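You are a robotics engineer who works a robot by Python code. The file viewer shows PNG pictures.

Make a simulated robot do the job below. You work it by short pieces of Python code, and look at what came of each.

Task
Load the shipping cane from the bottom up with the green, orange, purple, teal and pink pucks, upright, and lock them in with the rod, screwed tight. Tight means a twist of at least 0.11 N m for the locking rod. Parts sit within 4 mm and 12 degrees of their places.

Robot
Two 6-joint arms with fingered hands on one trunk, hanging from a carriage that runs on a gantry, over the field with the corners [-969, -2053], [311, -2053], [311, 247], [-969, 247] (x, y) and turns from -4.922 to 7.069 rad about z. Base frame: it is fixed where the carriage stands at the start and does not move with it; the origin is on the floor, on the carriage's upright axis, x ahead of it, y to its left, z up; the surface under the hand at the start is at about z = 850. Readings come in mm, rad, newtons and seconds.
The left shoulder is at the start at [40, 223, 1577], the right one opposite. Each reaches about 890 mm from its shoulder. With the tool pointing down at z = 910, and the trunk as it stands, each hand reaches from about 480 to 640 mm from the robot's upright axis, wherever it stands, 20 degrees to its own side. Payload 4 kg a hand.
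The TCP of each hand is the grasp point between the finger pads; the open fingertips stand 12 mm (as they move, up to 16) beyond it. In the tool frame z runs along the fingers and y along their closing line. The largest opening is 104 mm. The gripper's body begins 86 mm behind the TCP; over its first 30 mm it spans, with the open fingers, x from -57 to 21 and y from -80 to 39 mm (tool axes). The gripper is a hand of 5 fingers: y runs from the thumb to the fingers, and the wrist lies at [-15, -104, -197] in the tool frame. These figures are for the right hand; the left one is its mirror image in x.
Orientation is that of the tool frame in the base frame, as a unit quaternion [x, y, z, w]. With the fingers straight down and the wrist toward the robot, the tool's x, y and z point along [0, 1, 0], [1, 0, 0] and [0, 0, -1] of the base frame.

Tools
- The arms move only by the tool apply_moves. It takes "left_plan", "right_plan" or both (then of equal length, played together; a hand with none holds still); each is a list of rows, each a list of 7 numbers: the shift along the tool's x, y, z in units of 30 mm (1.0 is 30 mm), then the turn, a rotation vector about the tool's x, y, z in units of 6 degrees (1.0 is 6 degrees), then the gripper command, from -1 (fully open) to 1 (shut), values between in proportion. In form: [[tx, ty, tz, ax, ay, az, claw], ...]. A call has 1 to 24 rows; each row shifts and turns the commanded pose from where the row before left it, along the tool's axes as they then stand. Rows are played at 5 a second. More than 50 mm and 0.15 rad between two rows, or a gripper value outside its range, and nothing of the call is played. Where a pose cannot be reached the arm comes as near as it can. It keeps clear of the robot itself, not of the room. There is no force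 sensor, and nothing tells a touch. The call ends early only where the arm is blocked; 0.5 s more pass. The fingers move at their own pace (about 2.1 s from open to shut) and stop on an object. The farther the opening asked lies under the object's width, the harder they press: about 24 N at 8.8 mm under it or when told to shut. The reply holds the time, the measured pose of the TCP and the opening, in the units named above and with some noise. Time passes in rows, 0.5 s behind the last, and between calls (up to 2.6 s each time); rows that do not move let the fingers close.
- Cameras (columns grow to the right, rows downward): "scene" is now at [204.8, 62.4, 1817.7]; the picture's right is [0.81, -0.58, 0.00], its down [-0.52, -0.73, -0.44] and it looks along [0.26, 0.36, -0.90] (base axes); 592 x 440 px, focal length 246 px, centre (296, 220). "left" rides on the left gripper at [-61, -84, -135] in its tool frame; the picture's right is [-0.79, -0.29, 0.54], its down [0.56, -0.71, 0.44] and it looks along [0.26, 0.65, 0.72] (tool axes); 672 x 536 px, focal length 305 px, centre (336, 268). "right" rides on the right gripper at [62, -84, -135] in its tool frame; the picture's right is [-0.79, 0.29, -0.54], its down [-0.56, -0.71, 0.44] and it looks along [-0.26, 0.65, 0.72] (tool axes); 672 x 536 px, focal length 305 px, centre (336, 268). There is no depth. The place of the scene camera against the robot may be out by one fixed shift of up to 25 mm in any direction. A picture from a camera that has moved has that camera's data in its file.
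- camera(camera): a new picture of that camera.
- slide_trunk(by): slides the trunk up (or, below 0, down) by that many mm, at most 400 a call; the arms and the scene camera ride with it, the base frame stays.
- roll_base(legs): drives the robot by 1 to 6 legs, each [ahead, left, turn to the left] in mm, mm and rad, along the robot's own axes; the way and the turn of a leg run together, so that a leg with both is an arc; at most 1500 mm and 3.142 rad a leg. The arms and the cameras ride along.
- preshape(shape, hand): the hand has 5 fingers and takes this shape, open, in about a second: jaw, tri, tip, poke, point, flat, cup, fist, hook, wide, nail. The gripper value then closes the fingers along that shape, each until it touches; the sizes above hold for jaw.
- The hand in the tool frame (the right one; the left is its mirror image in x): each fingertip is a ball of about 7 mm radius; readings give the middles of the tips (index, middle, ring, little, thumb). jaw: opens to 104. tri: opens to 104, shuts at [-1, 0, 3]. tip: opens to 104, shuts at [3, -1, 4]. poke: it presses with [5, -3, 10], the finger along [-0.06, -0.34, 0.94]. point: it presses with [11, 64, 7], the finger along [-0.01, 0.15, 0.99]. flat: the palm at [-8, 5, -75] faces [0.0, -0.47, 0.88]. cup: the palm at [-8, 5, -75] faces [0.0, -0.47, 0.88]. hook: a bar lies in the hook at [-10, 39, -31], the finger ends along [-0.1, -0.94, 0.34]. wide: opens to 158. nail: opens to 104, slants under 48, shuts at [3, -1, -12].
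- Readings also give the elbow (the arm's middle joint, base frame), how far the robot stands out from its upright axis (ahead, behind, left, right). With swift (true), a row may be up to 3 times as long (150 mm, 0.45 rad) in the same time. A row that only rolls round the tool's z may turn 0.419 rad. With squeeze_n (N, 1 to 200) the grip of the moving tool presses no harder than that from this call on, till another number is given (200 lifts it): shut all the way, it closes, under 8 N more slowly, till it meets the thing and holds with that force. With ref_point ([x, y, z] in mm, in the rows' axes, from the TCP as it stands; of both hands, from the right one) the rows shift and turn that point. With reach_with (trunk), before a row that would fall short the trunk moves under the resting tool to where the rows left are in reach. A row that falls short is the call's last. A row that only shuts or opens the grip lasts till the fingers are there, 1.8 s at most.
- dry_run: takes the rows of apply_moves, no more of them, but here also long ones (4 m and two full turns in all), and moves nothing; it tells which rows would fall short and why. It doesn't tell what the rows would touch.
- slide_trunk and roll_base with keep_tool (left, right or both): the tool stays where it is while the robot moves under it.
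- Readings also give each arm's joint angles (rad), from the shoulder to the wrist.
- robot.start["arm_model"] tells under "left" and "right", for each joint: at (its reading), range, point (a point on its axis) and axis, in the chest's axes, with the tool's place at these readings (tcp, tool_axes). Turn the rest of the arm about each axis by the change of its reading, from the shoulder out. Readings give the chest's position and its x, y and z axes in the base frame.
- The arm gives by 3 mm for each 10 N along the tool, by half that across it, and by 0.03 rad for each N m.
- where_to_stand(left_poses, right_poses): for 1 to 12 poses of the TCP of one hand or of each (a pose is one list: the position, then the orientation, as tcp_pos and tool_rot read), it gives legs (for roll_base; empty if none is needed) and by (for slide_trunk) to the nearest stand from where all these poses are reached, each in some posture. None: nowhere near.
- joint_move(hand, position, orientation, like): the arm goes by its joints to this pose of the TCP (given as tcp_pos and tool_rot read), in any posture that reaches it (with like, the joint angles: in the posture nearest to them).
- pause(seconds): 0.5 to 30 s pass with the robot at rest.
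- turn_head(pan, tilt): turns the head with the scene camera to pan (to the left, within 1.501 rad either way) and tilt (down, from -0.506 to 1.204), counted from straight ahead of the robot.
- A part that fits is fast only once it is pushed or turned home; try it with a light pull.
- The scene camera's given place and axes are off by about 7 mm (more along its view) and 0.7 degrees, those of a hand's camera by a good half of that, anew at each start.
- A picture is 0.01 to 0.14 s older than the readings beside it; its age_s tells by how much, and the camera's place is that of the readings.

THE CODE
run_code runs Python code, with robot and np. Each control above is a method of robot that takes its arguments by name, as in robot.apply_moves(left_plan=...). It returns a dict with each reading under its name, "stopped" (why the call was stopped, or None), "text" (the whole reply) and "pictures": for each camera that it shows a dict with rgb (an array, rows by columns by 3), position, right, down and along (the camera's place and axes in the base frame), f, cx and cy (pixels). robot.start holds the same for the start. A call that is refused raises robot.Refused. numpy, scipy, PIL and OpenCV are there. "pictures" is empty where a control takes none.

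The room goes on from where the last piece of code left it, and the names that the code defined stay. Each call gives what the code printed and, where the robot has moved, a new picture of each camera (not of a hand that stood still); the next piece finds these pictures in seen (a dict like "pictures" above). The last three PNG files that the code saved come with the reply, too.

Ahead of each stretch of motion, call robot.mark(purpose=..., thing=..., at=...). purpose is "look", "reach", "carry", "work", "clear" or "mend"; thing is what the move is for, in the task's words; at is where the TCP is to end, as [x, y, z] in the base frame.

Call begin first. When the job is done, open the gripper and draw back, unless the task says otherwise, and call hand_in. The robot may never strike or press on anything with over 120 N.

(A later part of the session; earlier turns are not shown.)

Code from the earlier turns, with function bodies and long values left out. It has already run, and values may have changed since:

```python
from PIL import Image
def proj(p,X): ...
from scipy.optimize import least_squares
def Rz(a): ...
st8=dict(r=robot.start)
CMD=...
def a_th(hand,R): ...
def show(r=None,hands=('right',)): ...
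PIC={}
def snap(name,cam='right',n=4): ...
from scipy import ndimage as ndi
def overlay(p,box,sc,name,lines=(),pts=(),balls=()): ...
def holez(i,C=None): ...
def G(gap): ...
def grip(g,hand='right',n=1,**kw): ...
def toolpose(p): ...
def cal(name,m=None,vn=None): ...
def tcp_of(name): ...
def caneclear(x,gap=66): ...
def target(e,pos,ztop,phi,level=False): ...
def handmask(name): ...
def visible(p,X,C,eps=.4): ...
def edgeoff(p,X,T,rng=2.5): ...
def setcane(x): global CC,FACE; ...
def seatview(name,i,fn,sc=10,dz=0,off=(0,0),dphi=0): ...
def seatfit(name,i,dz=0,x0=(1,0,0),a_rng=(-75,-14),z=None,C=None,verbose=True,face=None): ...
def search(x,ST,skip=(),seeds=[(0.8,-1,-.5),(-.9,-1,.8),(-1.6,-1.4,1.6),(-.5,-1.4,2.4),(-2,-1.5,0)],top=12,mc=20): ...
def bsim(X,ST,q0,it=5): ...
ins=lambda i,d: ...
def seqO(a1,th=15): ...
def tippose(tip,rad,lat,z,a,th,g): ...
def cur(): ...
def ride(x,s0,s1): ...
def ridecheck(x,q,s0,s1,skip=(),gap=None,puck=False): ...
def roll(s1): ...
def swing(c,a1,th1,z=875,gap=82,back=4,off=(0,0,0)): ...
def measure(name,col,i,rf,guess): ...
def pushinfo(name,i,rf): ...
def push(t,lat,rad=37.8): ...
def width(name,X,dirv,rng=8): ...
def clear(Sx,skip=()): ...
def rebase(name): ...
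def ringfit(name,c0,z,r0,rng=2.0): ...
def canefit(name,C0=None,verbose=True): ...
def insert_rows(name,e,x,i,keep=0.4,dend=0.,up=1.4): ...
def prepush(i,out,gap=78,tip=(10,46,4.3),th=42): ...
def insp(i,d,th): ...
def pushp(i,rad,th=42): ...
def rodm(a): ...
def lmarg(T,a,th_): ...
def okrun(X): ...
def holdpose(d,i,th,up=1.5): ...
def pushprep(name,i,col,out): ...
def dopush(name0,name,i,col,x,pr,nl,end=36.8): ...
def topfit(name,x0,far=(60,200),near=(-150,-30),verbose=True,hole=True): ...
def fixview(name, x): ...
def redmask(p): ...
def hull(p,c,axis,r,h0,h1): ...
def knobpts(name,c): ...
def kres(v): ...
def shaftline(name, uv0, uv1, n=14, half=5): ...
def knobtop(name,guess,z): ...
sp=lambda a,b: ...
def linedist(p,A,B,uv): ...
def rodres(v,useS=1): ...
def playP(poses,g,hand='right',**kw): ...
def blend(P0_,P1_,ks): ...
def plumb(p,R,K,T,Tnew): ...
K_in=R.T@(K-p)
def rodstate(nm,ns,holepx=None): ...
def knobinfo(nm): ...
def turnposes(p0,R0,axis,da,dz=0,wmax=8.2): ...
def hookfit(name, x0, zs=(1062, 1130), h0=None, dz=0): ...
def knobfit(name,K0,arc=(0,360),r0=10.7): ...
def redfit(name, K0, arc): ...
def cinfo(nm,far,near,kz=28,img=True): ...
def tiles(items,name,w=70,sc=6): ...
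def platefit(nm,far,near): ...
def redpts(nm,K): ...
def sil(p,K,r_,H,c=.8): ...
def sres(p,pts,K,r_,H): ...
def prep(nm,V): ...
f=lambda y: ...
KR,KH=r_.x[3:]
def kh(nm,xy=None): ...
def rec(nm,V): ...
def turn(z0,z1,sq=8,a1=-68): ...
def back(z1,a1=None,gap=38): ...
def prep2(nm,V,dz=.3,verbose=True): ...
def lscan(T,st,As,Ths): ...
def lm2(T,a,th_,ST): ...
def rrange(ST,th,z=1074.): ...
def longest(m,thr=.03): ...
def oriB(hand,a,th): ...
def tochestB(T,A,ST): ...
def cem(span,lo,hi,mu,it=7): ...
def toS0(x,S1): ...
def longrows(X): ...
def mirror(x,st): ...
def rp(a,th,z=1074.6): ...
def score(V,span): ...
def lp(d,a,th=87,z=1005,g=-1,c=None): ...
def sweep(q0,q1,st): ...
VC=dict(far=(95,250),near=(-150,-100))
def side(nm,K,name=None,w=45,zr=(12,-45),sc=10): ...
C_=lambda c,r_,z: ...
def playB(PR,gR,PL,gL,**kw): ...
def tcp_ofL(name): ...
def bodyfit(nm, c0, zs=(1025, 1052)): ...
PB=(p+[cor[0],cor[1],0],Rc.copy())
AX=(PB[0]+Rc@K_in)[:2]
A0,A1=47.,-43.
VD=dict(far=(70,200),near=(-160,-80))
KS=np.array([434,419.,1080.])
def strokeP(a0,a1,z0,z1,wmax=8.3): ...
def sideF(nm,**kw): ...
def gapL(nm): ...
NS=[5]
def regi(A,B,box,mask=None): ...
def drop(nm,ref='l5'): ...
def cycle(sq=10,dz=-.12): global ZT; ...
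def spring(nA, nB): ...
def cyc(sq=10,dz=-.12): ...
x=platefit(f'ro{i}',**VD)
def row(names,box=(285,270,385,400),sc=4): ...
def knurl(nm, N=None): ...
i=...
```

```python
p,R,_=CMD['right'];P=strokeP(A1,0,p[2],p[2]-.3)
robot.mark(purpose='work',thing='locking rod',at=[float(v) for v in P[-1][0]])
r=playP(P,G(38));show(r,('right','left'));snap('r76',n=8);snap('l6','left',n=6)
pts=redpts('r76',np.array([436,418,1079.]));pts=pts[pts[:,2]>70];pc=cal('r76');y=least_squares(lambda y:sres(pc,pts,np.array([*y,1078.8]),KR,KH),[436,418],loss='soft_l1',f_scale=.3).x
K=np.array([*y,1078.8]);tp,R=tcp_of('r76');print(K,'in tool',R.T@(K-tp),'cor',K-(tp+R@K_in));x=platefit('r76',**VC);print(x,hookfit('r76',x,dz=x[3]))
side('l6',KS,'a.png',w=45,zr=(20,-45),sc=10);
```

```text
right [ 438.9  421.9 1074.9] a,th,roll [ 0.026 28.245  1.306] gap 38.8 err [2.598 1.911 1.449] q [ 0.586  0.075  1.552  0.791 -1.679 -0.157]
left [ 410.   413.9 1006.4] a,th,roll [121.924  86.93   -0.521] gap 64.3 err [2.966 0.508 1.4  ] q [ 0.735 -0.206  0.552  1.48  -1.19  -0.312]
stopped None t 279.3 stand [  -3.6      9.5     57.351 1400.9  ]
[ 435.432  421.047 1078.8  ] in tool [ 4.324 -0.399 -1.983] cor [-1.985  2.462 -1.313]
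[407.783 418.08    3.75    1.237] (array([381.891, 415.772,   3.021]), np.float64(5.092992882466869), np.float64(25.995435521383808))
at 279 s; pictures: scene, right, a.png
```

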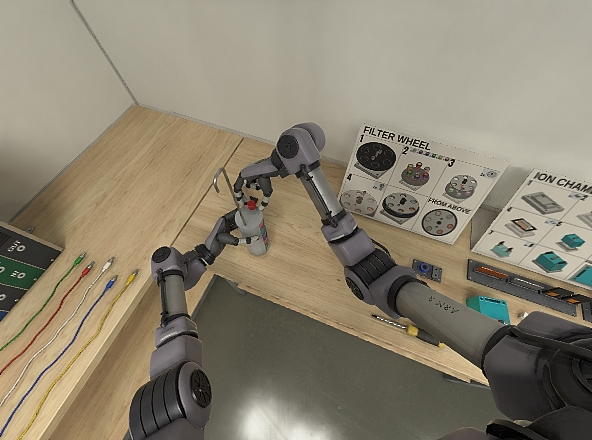

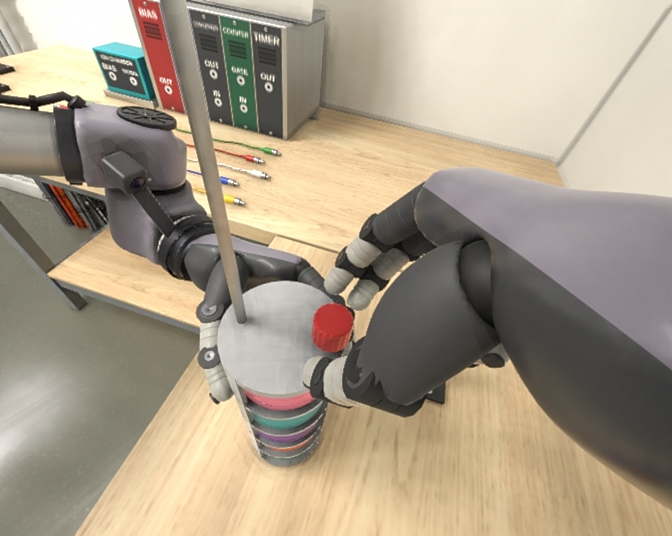

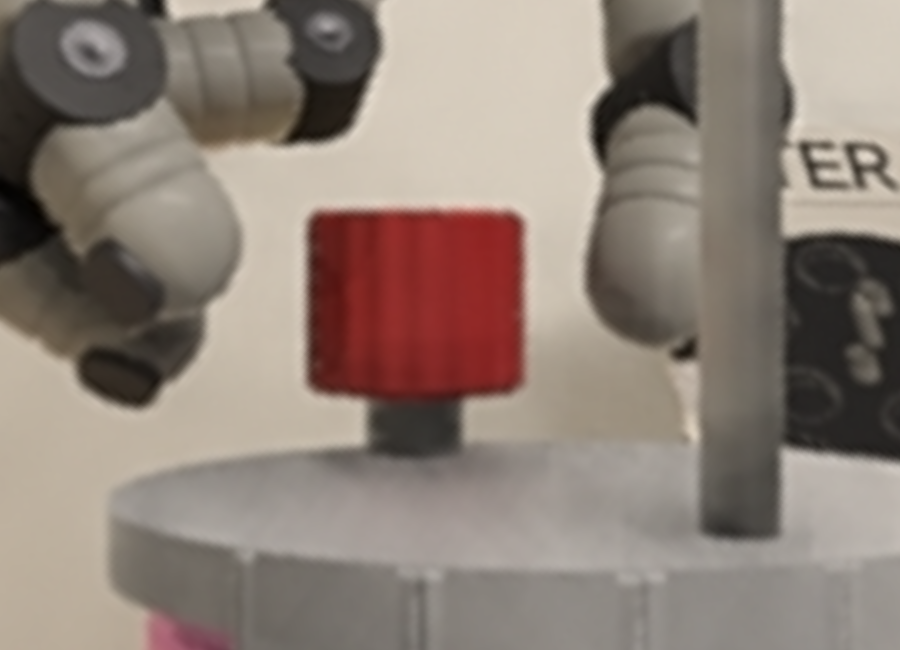

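```python
sh=np.array([-1.9,2.1,0]);PB=(PB[0]+sh,PB[1]);AX=AX+sh[:2]
p,R,_=CMD['right'];z=p[2]-1.3
fw=lambda P:[(pp-Rz(a_th('right',RR)[0])@[1.5,0,0],RR) for pp,RR in P]
P0=fw(strokeP(1,0,z,z))[-1];P=fw(strokeP(0,-42,z,z-.3,wmax=6.5))
F0,y0=knurl('l6');
robot.mark(purpose='work',thing='locking rod',at=[float(v) for v in P[-1][0]])
r=playP([P0,P0,P0]+P,[G(30)]+[1.]*(len(P)+2),squeeze_n=22);show(r,('right','left'));snap('lg15','left',n=6);snap('rg15',n=6)
F1,y1=knurl('lg15');print([round(-np.degrees(np.angle(F(17)))/17,1) for F in(F0,F1)],y0,y1)
Image.fromarray(row(['rg12','rg14','rg15'])).save('a.png');Image.fromarray(np.hstack([sideF(k,w=35,zr=(20,-45),sc=10) for k in('l6','lg15')])).save('b.png')
x=platefit('rg15',**VD);print(x,hookfit('rg15',x,dz=x[3]))
```

```text
right [ 436.3  424.7 1073.9] a,th,roll [-41.894  28.341   1.836] gap 9.2 err [2.192 2.691 2.049] q [ 0.358 -0.169  1.847  0.124 -1.438  0.353]
left [ 409.5  411.9 1006.3] a,th,roll [121.556  87.133  -0.81 ] gap 63.6 err [ 2.466 -1.492  1.3  ] q [ 0.735 -0.209  0.552  1.482 -1.194 -0.318]
stopped None t 283.2 stand [  -3.5      9.7     57.346 1400.9  ]
Traceback (most recent call last):
  File "code154", line 8, in <module>
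    F1,y1=knurl('lg15');print([round(-np.degrees(np.angle(F(17)))/17,1) for F in(F0,F1)],y0,y1)
          ~~~~~^^^^^^^^
  File "code152", line 3, in knurl
    PIC['l_']=dict(PIC['l5'],rgb=PIC[nm]['rgb']);p=cal('l_');o=np.array(p['position']);pts=redpts('l_',KS-[0,0,1]);pts=pts[pts[:,2]>70];d=(KS-o)*[1,1,0];d/=np.linalg.norm(d);n=np.array([-d[1],d[0],0])
                                                                                                                           ~~~^^^^^
IndexError: too many indices for array: array is 1-dimensional, but 2 were indexed
at 283 s; pictures: scene, right
```

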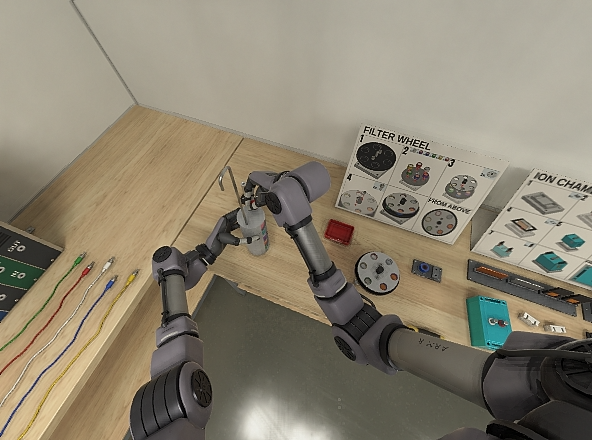

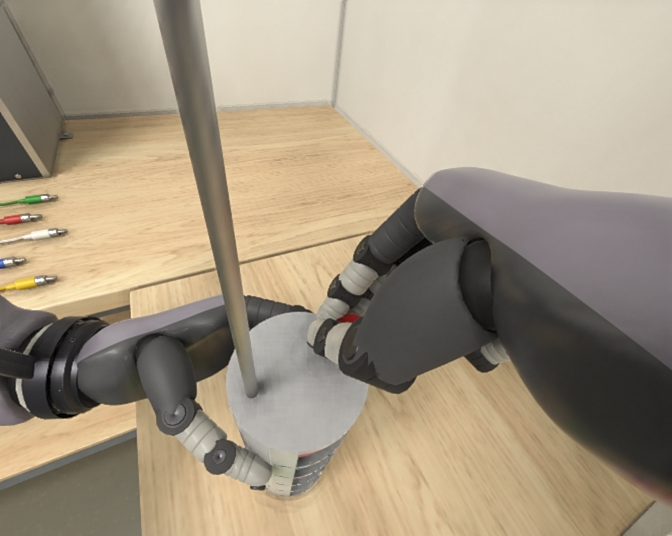

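```python
Image.fromarray(np.hstack([PIC['l6']['rgb'],PIC['lg15']['rgb']])).save('b.png')
Image.fromarray(row(['rg12','rg14','rg15'])).save('a.png');Image.fromarray(np.hstack([sideF(k,w=42,zr=(30,-50),sc=10) for k in('l6','lg15')])).save('c.png')
print(st8['r']['right_fingertips'],st8['r']['left_fingertips'])
```

```text
[[6.1, 2.3, 2.1], [-10.4, 10.6, 3.1], [-26.9, -5.4, -65.9], [-43.4, -6.9, -71.0], [6.0, -8.7, 1.3]] [[-8.8, 41.2, 4.2], [10.2, 40.1, 3.5], [29.9, 44.5, -0.2], [51.0, 38.5, -12.0], [-0.5, -39.0, 2.2]]
at 283 s; pictures: b.png, a.png, c.png
```

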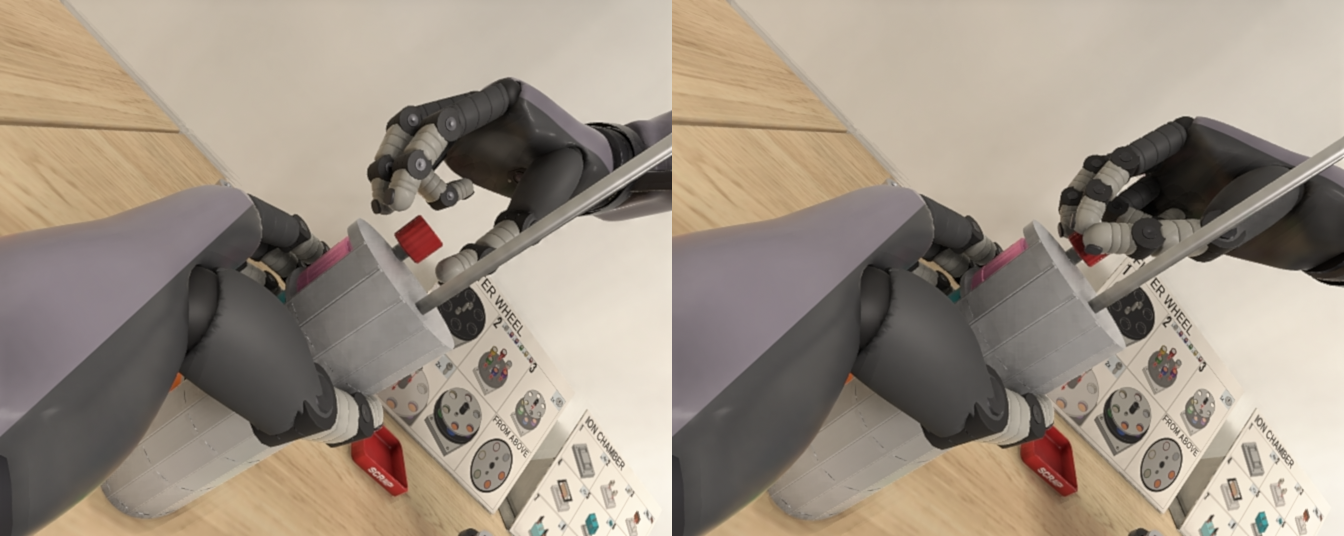

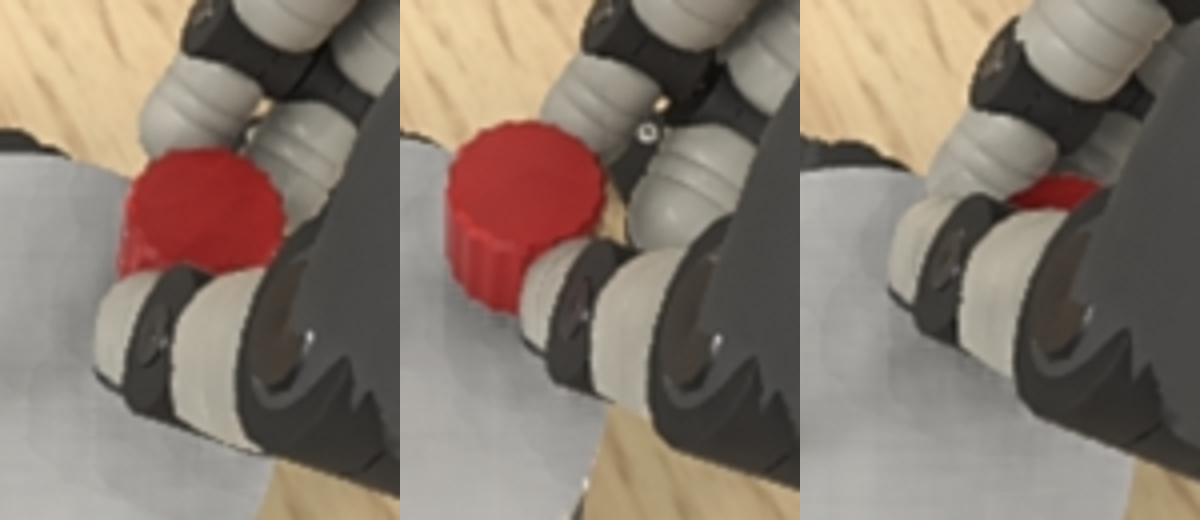

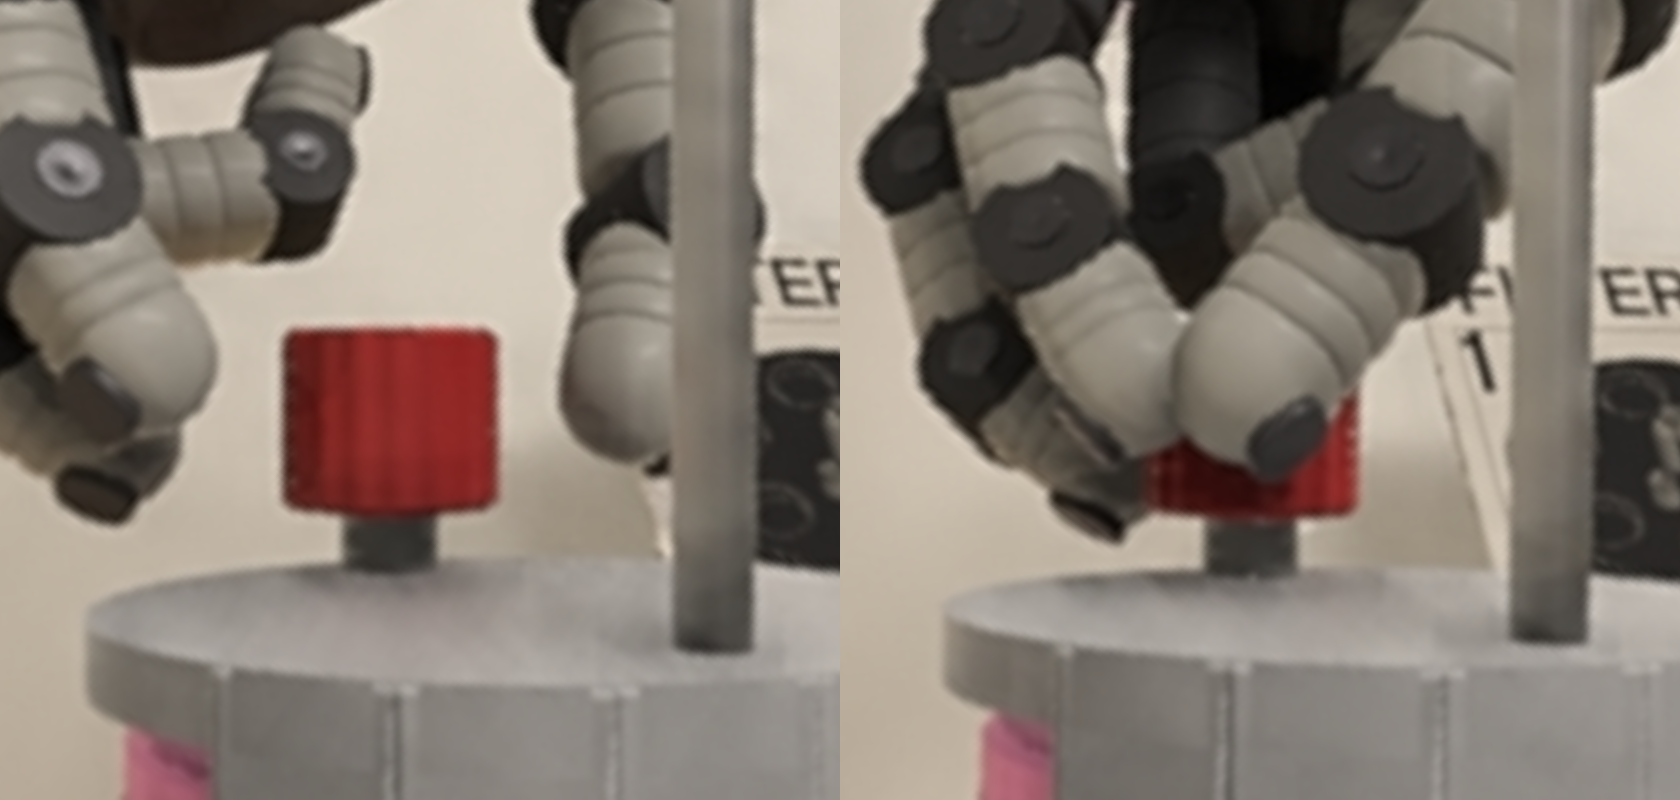

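```python
r=grip(G(38));show(r,('right','left'));snap('lo15','left',n=8);snap('ro15',n=8)
print('spring R',spring('rg15','ro15'),'L',spring('lg15','lo15'))
for k in('lo13','lo14','l6','lo15'): F,y=knurl(k);print(k,y,round(-np.degrees(np.angle(F(17)))/17,1),abs(F(17)).round(2))
x=platefit('ro15',**VD);print(x,hookfit('ro15',x,dz=x[3]))
Image.fromarray(np.hstack([sideF(k,w=42,zr=(10,-50),sc=10) for k in('l6','lo15')])).save('c.png')
Image.fromarray(row(['ro12','ro13','ro14','ro15'],box=(300,295,370,365),sc=6)).save('a.png')
```

```text
right [ 436.6  422.3 1072.4] a,th,roll [-41.778  28.279   1.381] gap 39.2 err [2.492 0.291 0.549] q [ 0.36  -0.164  1.847  0.127 -1.449  0.354]
left [ 408.8  414.4 1006.2] a,th,roll [121.992  87.032  -0.672] gap 62.3 err [1.766 1.008 1.2  ] q [ 0.733 -0.204  0.555  1.484 -1.192 -0.318]
stopped None t 284.9 stand [  -3.8      9.6     57.351 1400.9  ]
spring R (array([-0.332,  0.186,  0.039,  0.044, -1.694, -0.167]), np.float64(0.1731373166660527)) L (array([ 0.137,  0.19 ,  0.433, -1.954,  1.242, -0.222]), np.float64(0.16834505930671909))
lo13 [ 1.514 -2.831  5.879] 3.1 2.52
lo14 [ 3.036 -2.551  4.061] 9.3 2.8
l6 [ 2.781 -2.822  6.722] 7.8 3.23
lo15 [ 2.553 -3.335  5.426] 7.6 2.62
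[408.164 413.933   3.75   -0.929] (array([381.815, 413.017,   2.742]), np.float64(1.9908117222765447), np.float64(26.364030410397238))
at 285 s; pictures: scene, right, c.png, a.png
```

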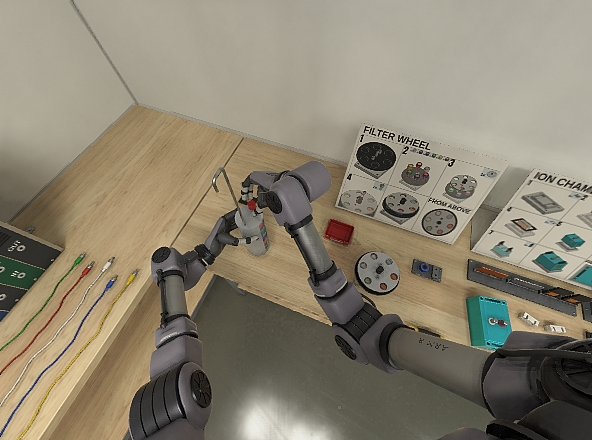

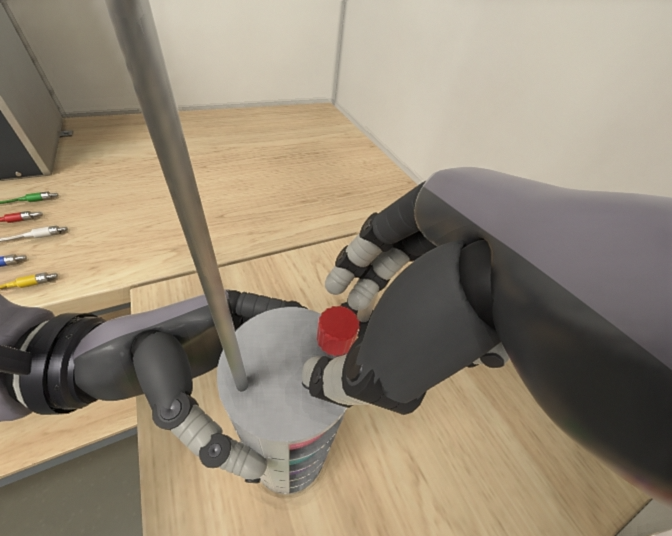

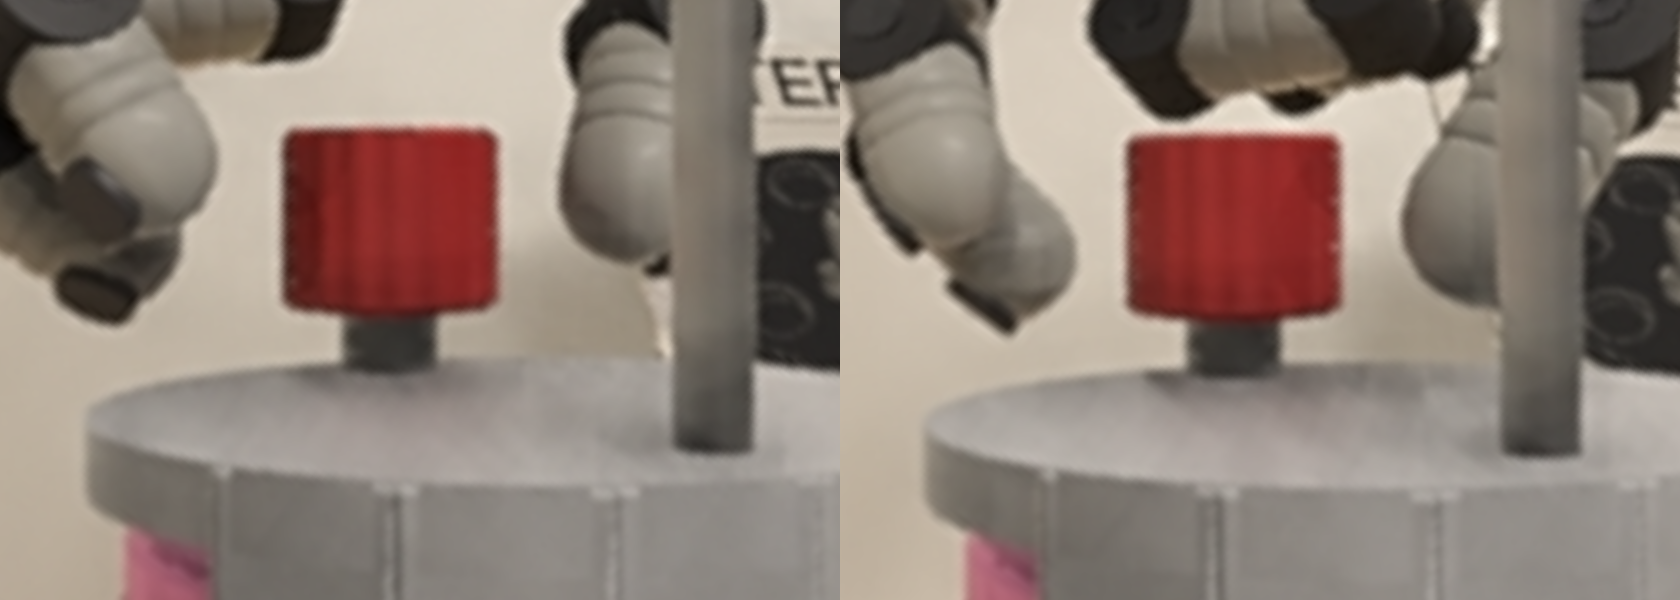

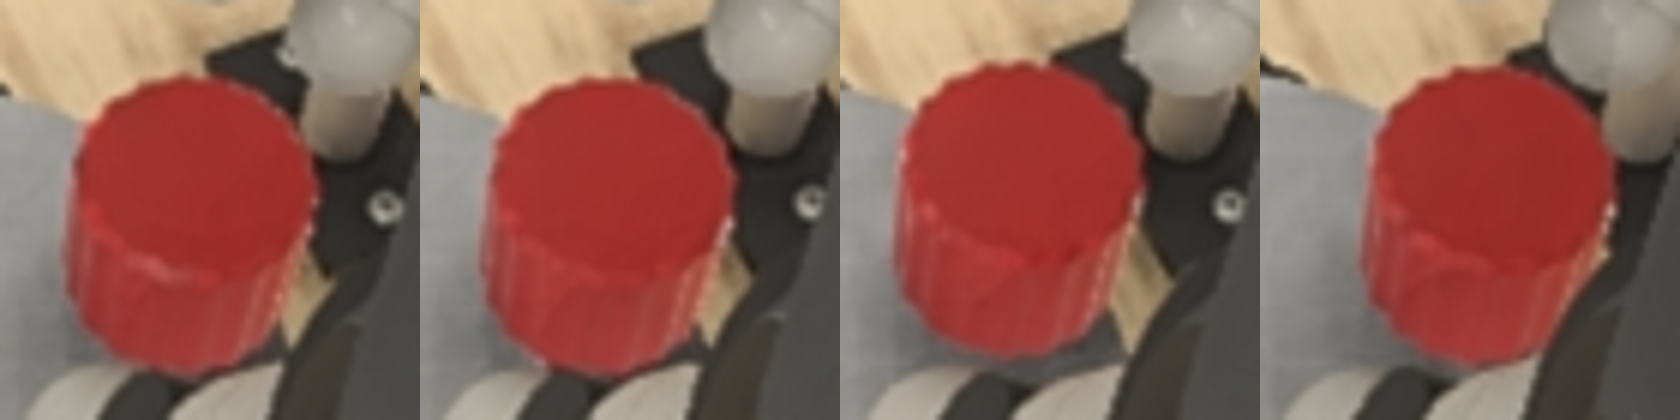

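```python
def kloc(nm,V):
    x=platefit(nm,**V);zt=holez(5)+.3+23.5;pts=redpts(nm,np.array([x[0]+28,x[1]+2,zt]));pts=pts[pts[:,2]>70];pc=cal(nm)
    y=least_squares(lambda y:sres(pc,pts,np.array([*y,zt]),KR,KH),[436,418],loss='soft_l1',f_scale=.3).x
    K=np.array([*y,zt]);tp,R=tcp_of(nm);c=K-(tp+R@K_in);print(nm,'plate',x,'knob',K,'in tool',R.T@(K-tp),'cor',c);return c
for i in(8,10,11,12): kloc(f'ro{i}',VD)
c=kloc('ro15',VD);p,R,_=CMD['right'];print(p,a_th('right',R))
ax=(p+R@K_in)[:2]+c[:2];print(ax)
P=turnposes(p,R,ax,22);n=len(P);P=[(pp+Rz(22*(k+1)/n)@np.array([c[0],c[1],0])*(k+1)/n+[0,0,.5*(k+1)/n],RR) for k,(pp,RR) in enumerate(P)]
robot.mark(purpose='work',thing='locking rod',at=[float(v) for v in P[-1][0]])
r=playP(P,G(36));show(r,('right','left'));snap('r77',n=8);snap('l7','left',n=8);VE=dict(far=(80,220),near=(-155,-90));c=kloc('r77',VE)
F,y=knurl('l7');print(y,round(-np.degrees(np.angle(F(17)))/17,1))
```

```text
ro8 plate [408.386 416.61    3.75    1.603] knob [ 436.925  419.619 1078.678] in tool [ 2.758 -2.513 -1.121] cor [-0.47   0.98  -2.863]
ro10 plate [407.49  416.268   3.75    0.83 ] knob [ 435.475  418.514 1078.678] in tool [ 2.463 -2.096 -2.494] cor [ 0.462  0.644 -1.784]
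ro11 plate [407.797 417.153   3.75    0.245] knob [ 435.772  418.999 1078.678] in tool [ 3.128 -3.557 -2.632] cor [-0.919 -0.084 -1.386]
ro12 plate [407.531 415.448   3.75   -0.215] knob [ 435.223  416.999 1078.678] in tool [ 4.345 -3.748 -3.11 ] cor [-1.684  0.335 -0.404]
ro15 plate [408.164 413.933   3.75   -0.929] knob [ 435.615  421.407 1078.678] in tool [ 1.976 -2.153 -5.007] cor [ 1.584 -0.516  0.193]
[ 434.108  422.009 1071.851] (np.float64(-42.00000000000001), np.float64(28.186997916535255), np.float64(1.4822433383465787))
[433.038 419.89 ]
right [ 435.8  424.8 1072. ] a,th,roll [-19.947  27.997   1.454] gap 36.7 err [ 0.902  2.43  -0.351] q [ 0.456 -0.009  1.742  0.517 -1.552  0.108]
left [ 408.9  414.4 1006.2] a,th,roll [121.919  86.993  -0.741] gap 62.3 err [1.866 1.008 1.2  ] q [ 0.733 -0.204  0.555  1.484 -1.192 -0.318]
stopped None t 286.2 stand [  -3.8      9.5     57.351 1400.9  ]
r77 plate [406.754 415.127   3.75   -0.054] knob [ 434.175  421.02  1078.678] in tool [ 2.546 -2.99  -4.32 ] cor [ 0.601 -0.38  -0.159]
[ 2.515 -3.336  7.11 ] 7.0
at 286 s; pictures: scene, right
```

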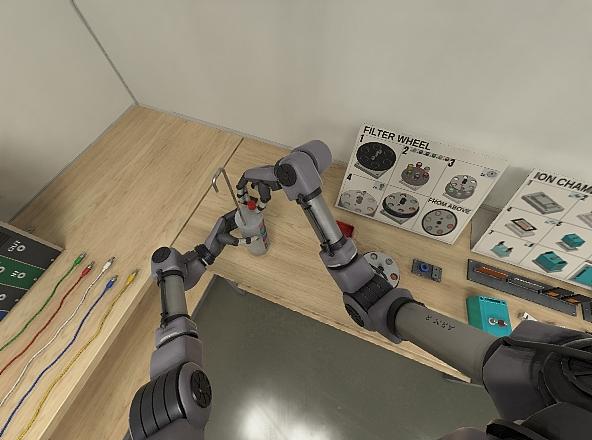

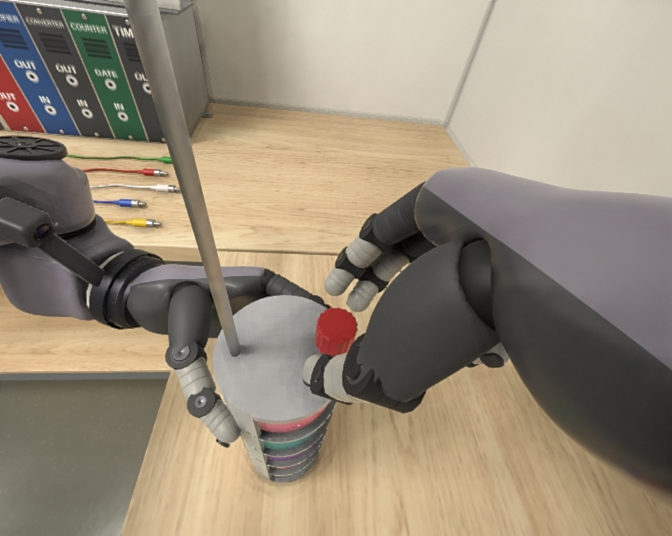

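```python
CC=np.array([406.5,419.]);x=platefit('r77',**VE);hk=hookfit('r77',x,dz=x[3]);print(x,hk)
x2=platefit('ro15',**VD);print(x2,hookfit('ro15',x2,dz=x2[3]))
pc=cal('r77');overlay(pc,(190,270,390,500),5,'a.png',lines=[C_(x,37.4,1054.9+x[3]),C_(hk[0],3,1054.9+x[3]),C_([434.2,421],10.7,1078.7),C_(x,37.4,850.5)])
```

```text
[406.376 418.247   3.75    1.536] (array([380.439, 416.429,   2.945]), np.float64(4.008748919849904), np.float64(26.00118994543803))
[407.597 419.418   3.75    1.05 ] (array([381.708, 417.723,   2.971]), np.float64(3.745093309314979), np.float64(25.944472504786305))
at 286 s; pictures: a.png
```

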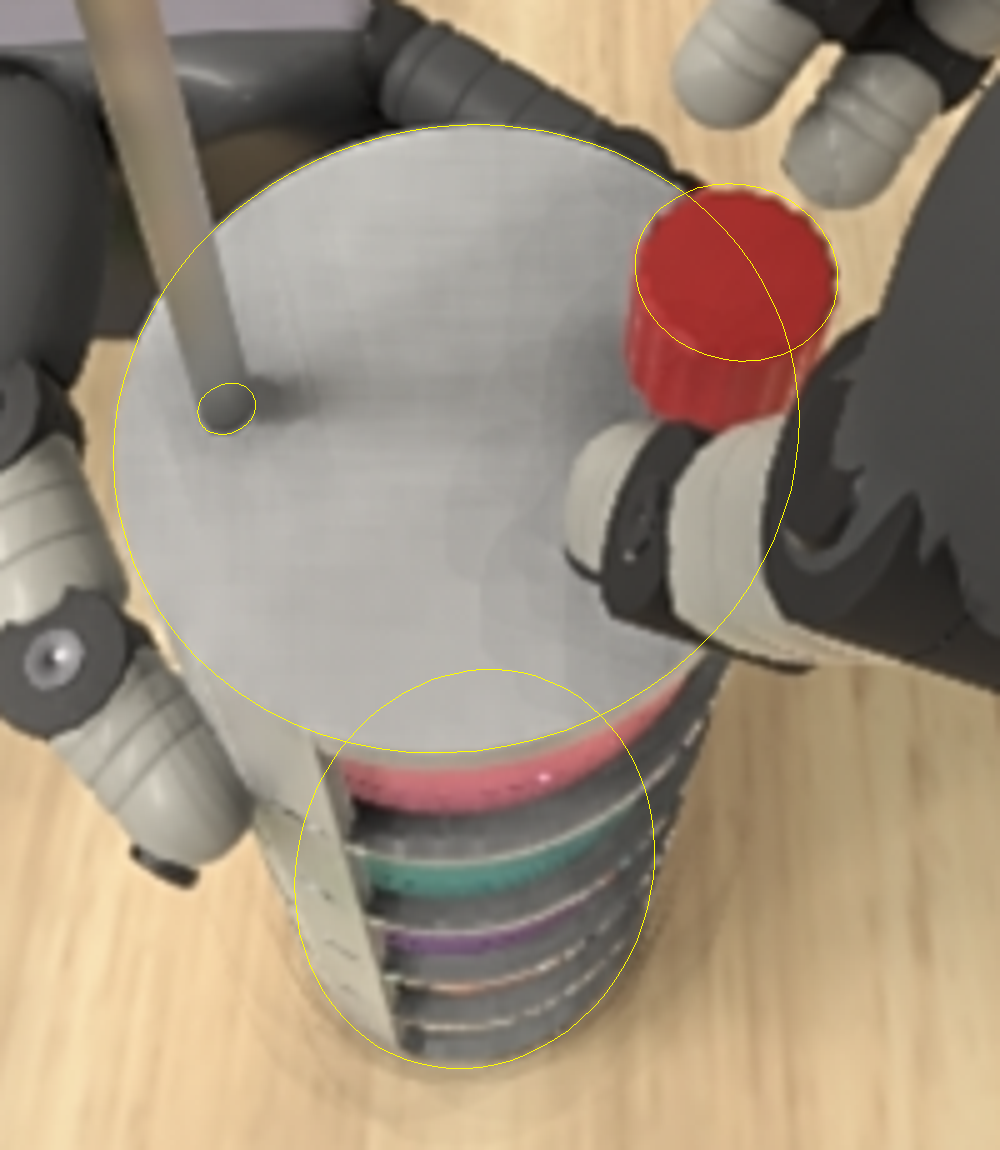

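```python
p,R,_=CMD['right'];p=p+[0.2,-0.8,.5];ax=(p+R@K_in)[:2]
def state(tag):
    r=st8['r'];snap('l'+tag,'left',n=6);snap('r'+tag,n=6);ft=np.array(r['right_fingertips']);print(tag,'tips',ft[[0,1,4]].ravel(),'gap',r['right_finger_gap']);print('   left moved',spring('l7','l'+tag)[0])
    try: F,y=knurl('l'+tag);print('   knurl',y,round(-np.degrees(np.angle(F(17)))/17,1),abs(F(17)).round(2))
    except Exception as e: print(e)
P=turnposes(p,R,ax,-9,wmax=4)
robot.mark(purpose='work',thing='locking rod',at=[float(v) for v in P[-1][0]])
playP([(p,R)]*3,[G(30),1.,1.],squeeze_n=16);state('t0')
playP(P,1.);state('t1')
Image.fromarray(row(['rt0','rt1'],sc=6)).save('a.png');Image.fromarray(np.hstack([sideF(k,w=28,zr=(15,-40),sc=10) for k in('l7','lt0','lt1')])).save('c.png')
```

```text
t0 tips [  6.6  11.8   3.8  -9.1  10.9   2.3   0.8 -18.2   2.5] gap 13.1
   left moved [ 0.037 -0.009  0.055 -0.02  -0.005  0.178]
   knurl [ 2.216 -3.46  10.604] 6.0 3.42
t1 tips [  5.6   9.7   3.8  -9.4  10.5   3.5  -2.2 -19.6   3. ] gap 12.6
   left moved [-0.021 -0.006  0.006  0.222 -0.073  0.214]
   knurl [ 2.529 -3.477  9.91 ] 7.1 3.51
at 290 s; pictures: scene, right, a.png, c.png
```

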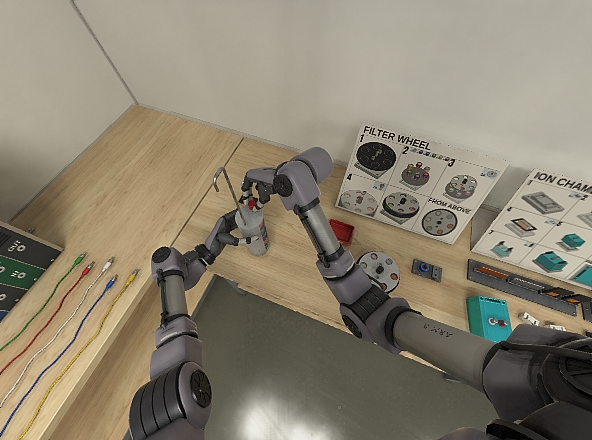

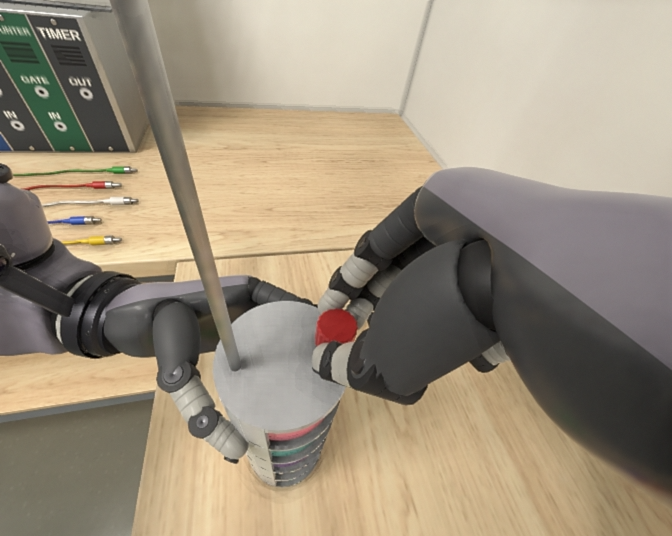

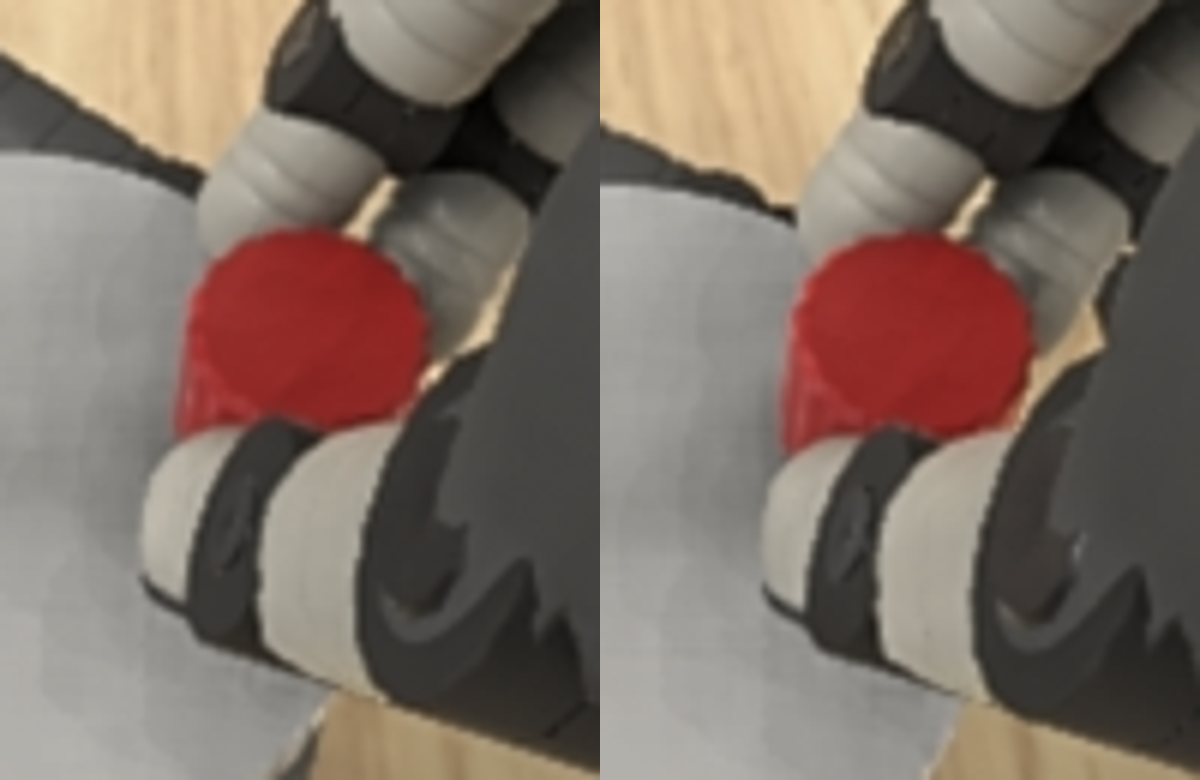

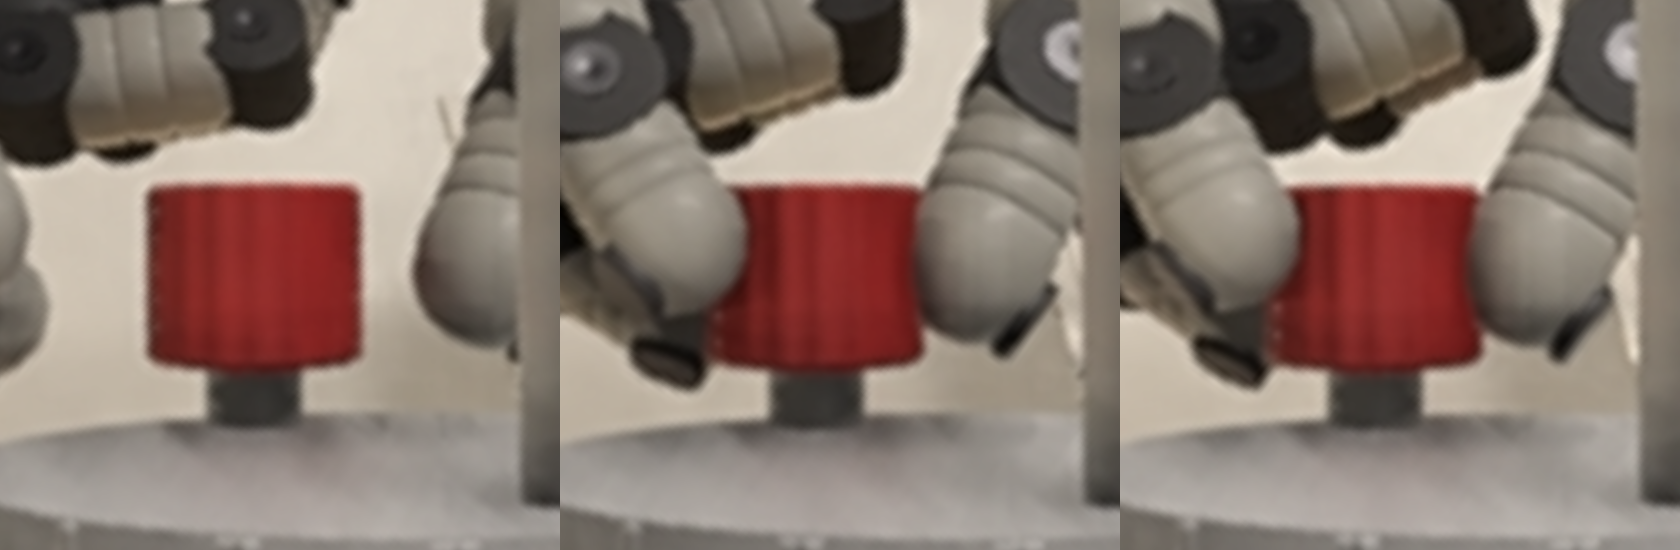

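```python
p,R,_=CMD['right'];P=turnposes(p,R,ax,-10,wmax=4)
robot.mark(purpose='work',thing='locking rod',at=[float(v) for v in P[-1][0]])
playP(P,1.);state('t2');show()
Image.fromarray(row(['rt0','rt1','rt2'],sc=5)).save('a.png');Image.fromarray(np.hstack([sideF(k,w=28,zr=(15,-40),sc=10) for k in('lt0','lt1','lt2')])).save('c.png')
```

```text
t2 tips [  5.6   9.7   3.8  -9.8  11.4   3.9  -3.3 -18.4   1.5] gap 13.4
   left moved [-0.019 -0.037 -0.234 -0.108 -0.29   0.323]
   knurl [ 2.412 -3.612 14.709] 4.8 2.77
right [ 438.6  422.8 1073.3] a,th,roll [-38.592  28.056   1.362] gap 13.4 err [2.796 1.97  0.449] q [ 0.374 -0.134  1.838  0.19  -1.468  0.321]
stopped None t 291.2 stand [  -3.9      9.6     57.351 1400.9  ]
at 291 s; pictures: scene, right, a.png, c.png
```

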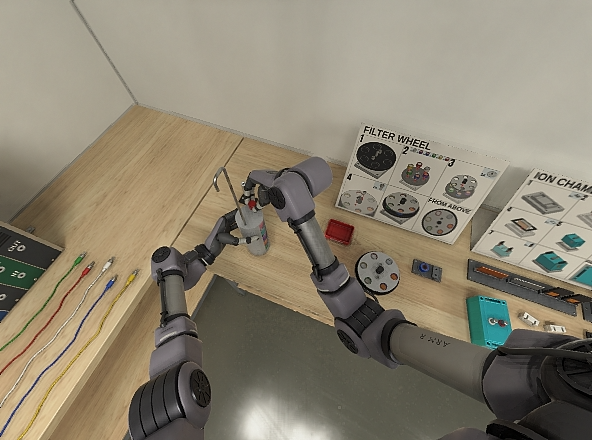

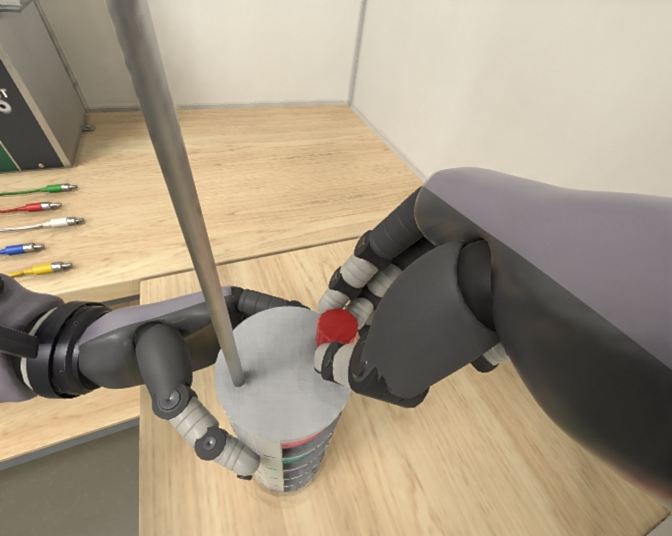

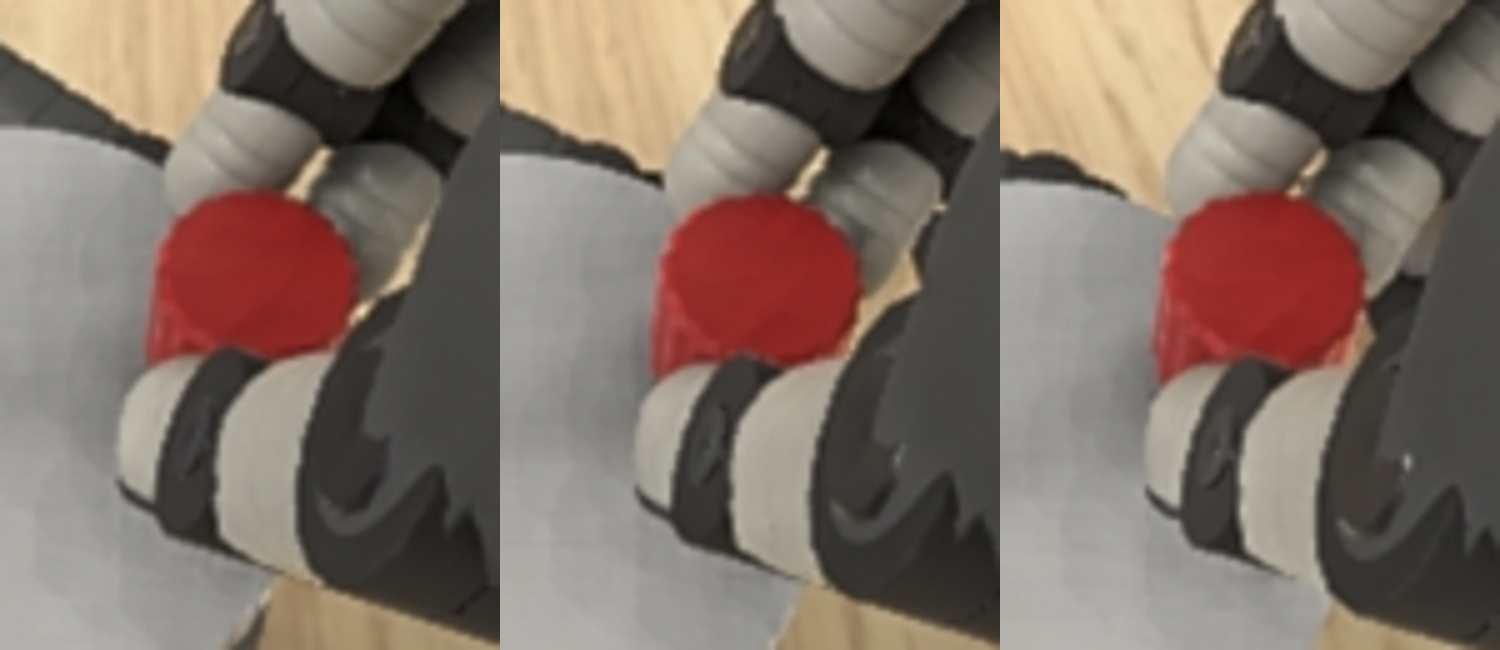

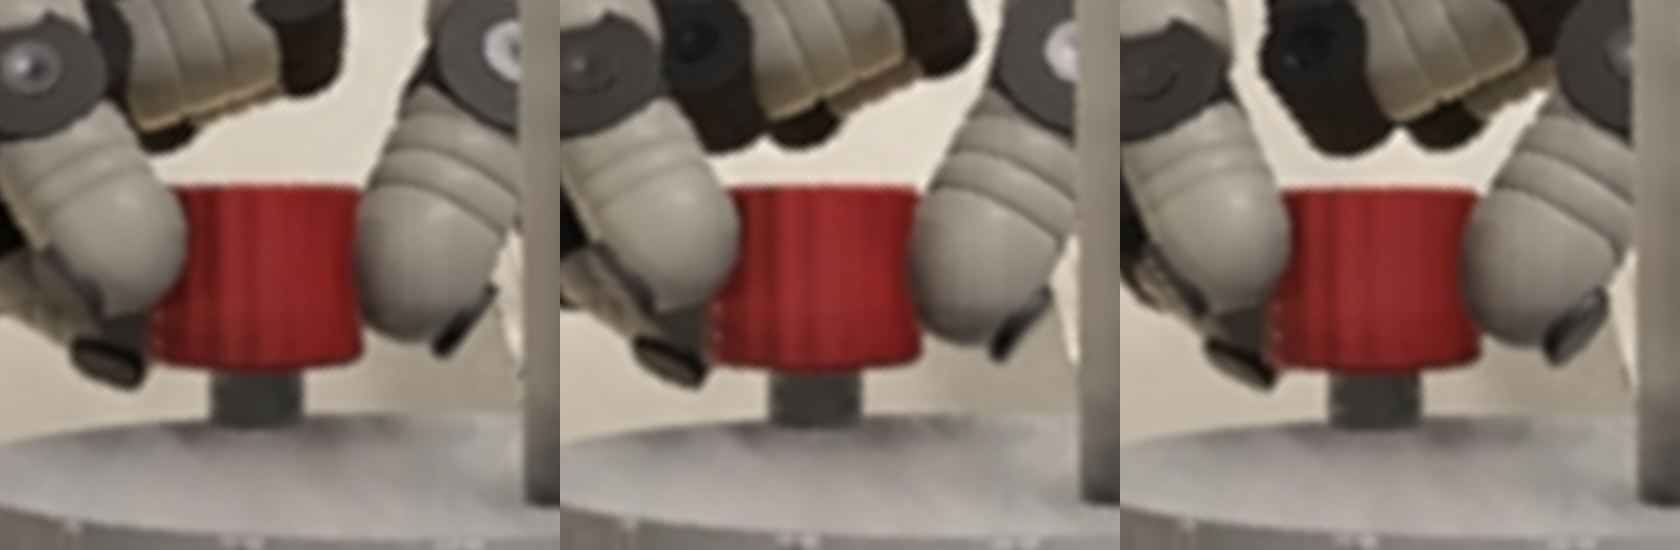

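```python
ims=[]
for k in('l6','lo15','l7','lt0','lt1','lt2'):
    im=sideF(k,w=16,zr=(-6,-20),sc=30).astype(float);g=im[...,0];g=ndi.gaussian_filter(g,(25,3));g=g-ndi.gaussian_filter(g,(0,45));ims.append(np.clip(128+g*14,0,255).astype(np.uint8)[120:260])
Image.fromarray(np.vstack(ims)).save('a.png')
Image.fromarray(row(['rt0','rt1','rt2'],box=(310,300,365,355),sc=10)).save('b.png')
```

```text
at 291 s; pictures: a.png, b.png
```

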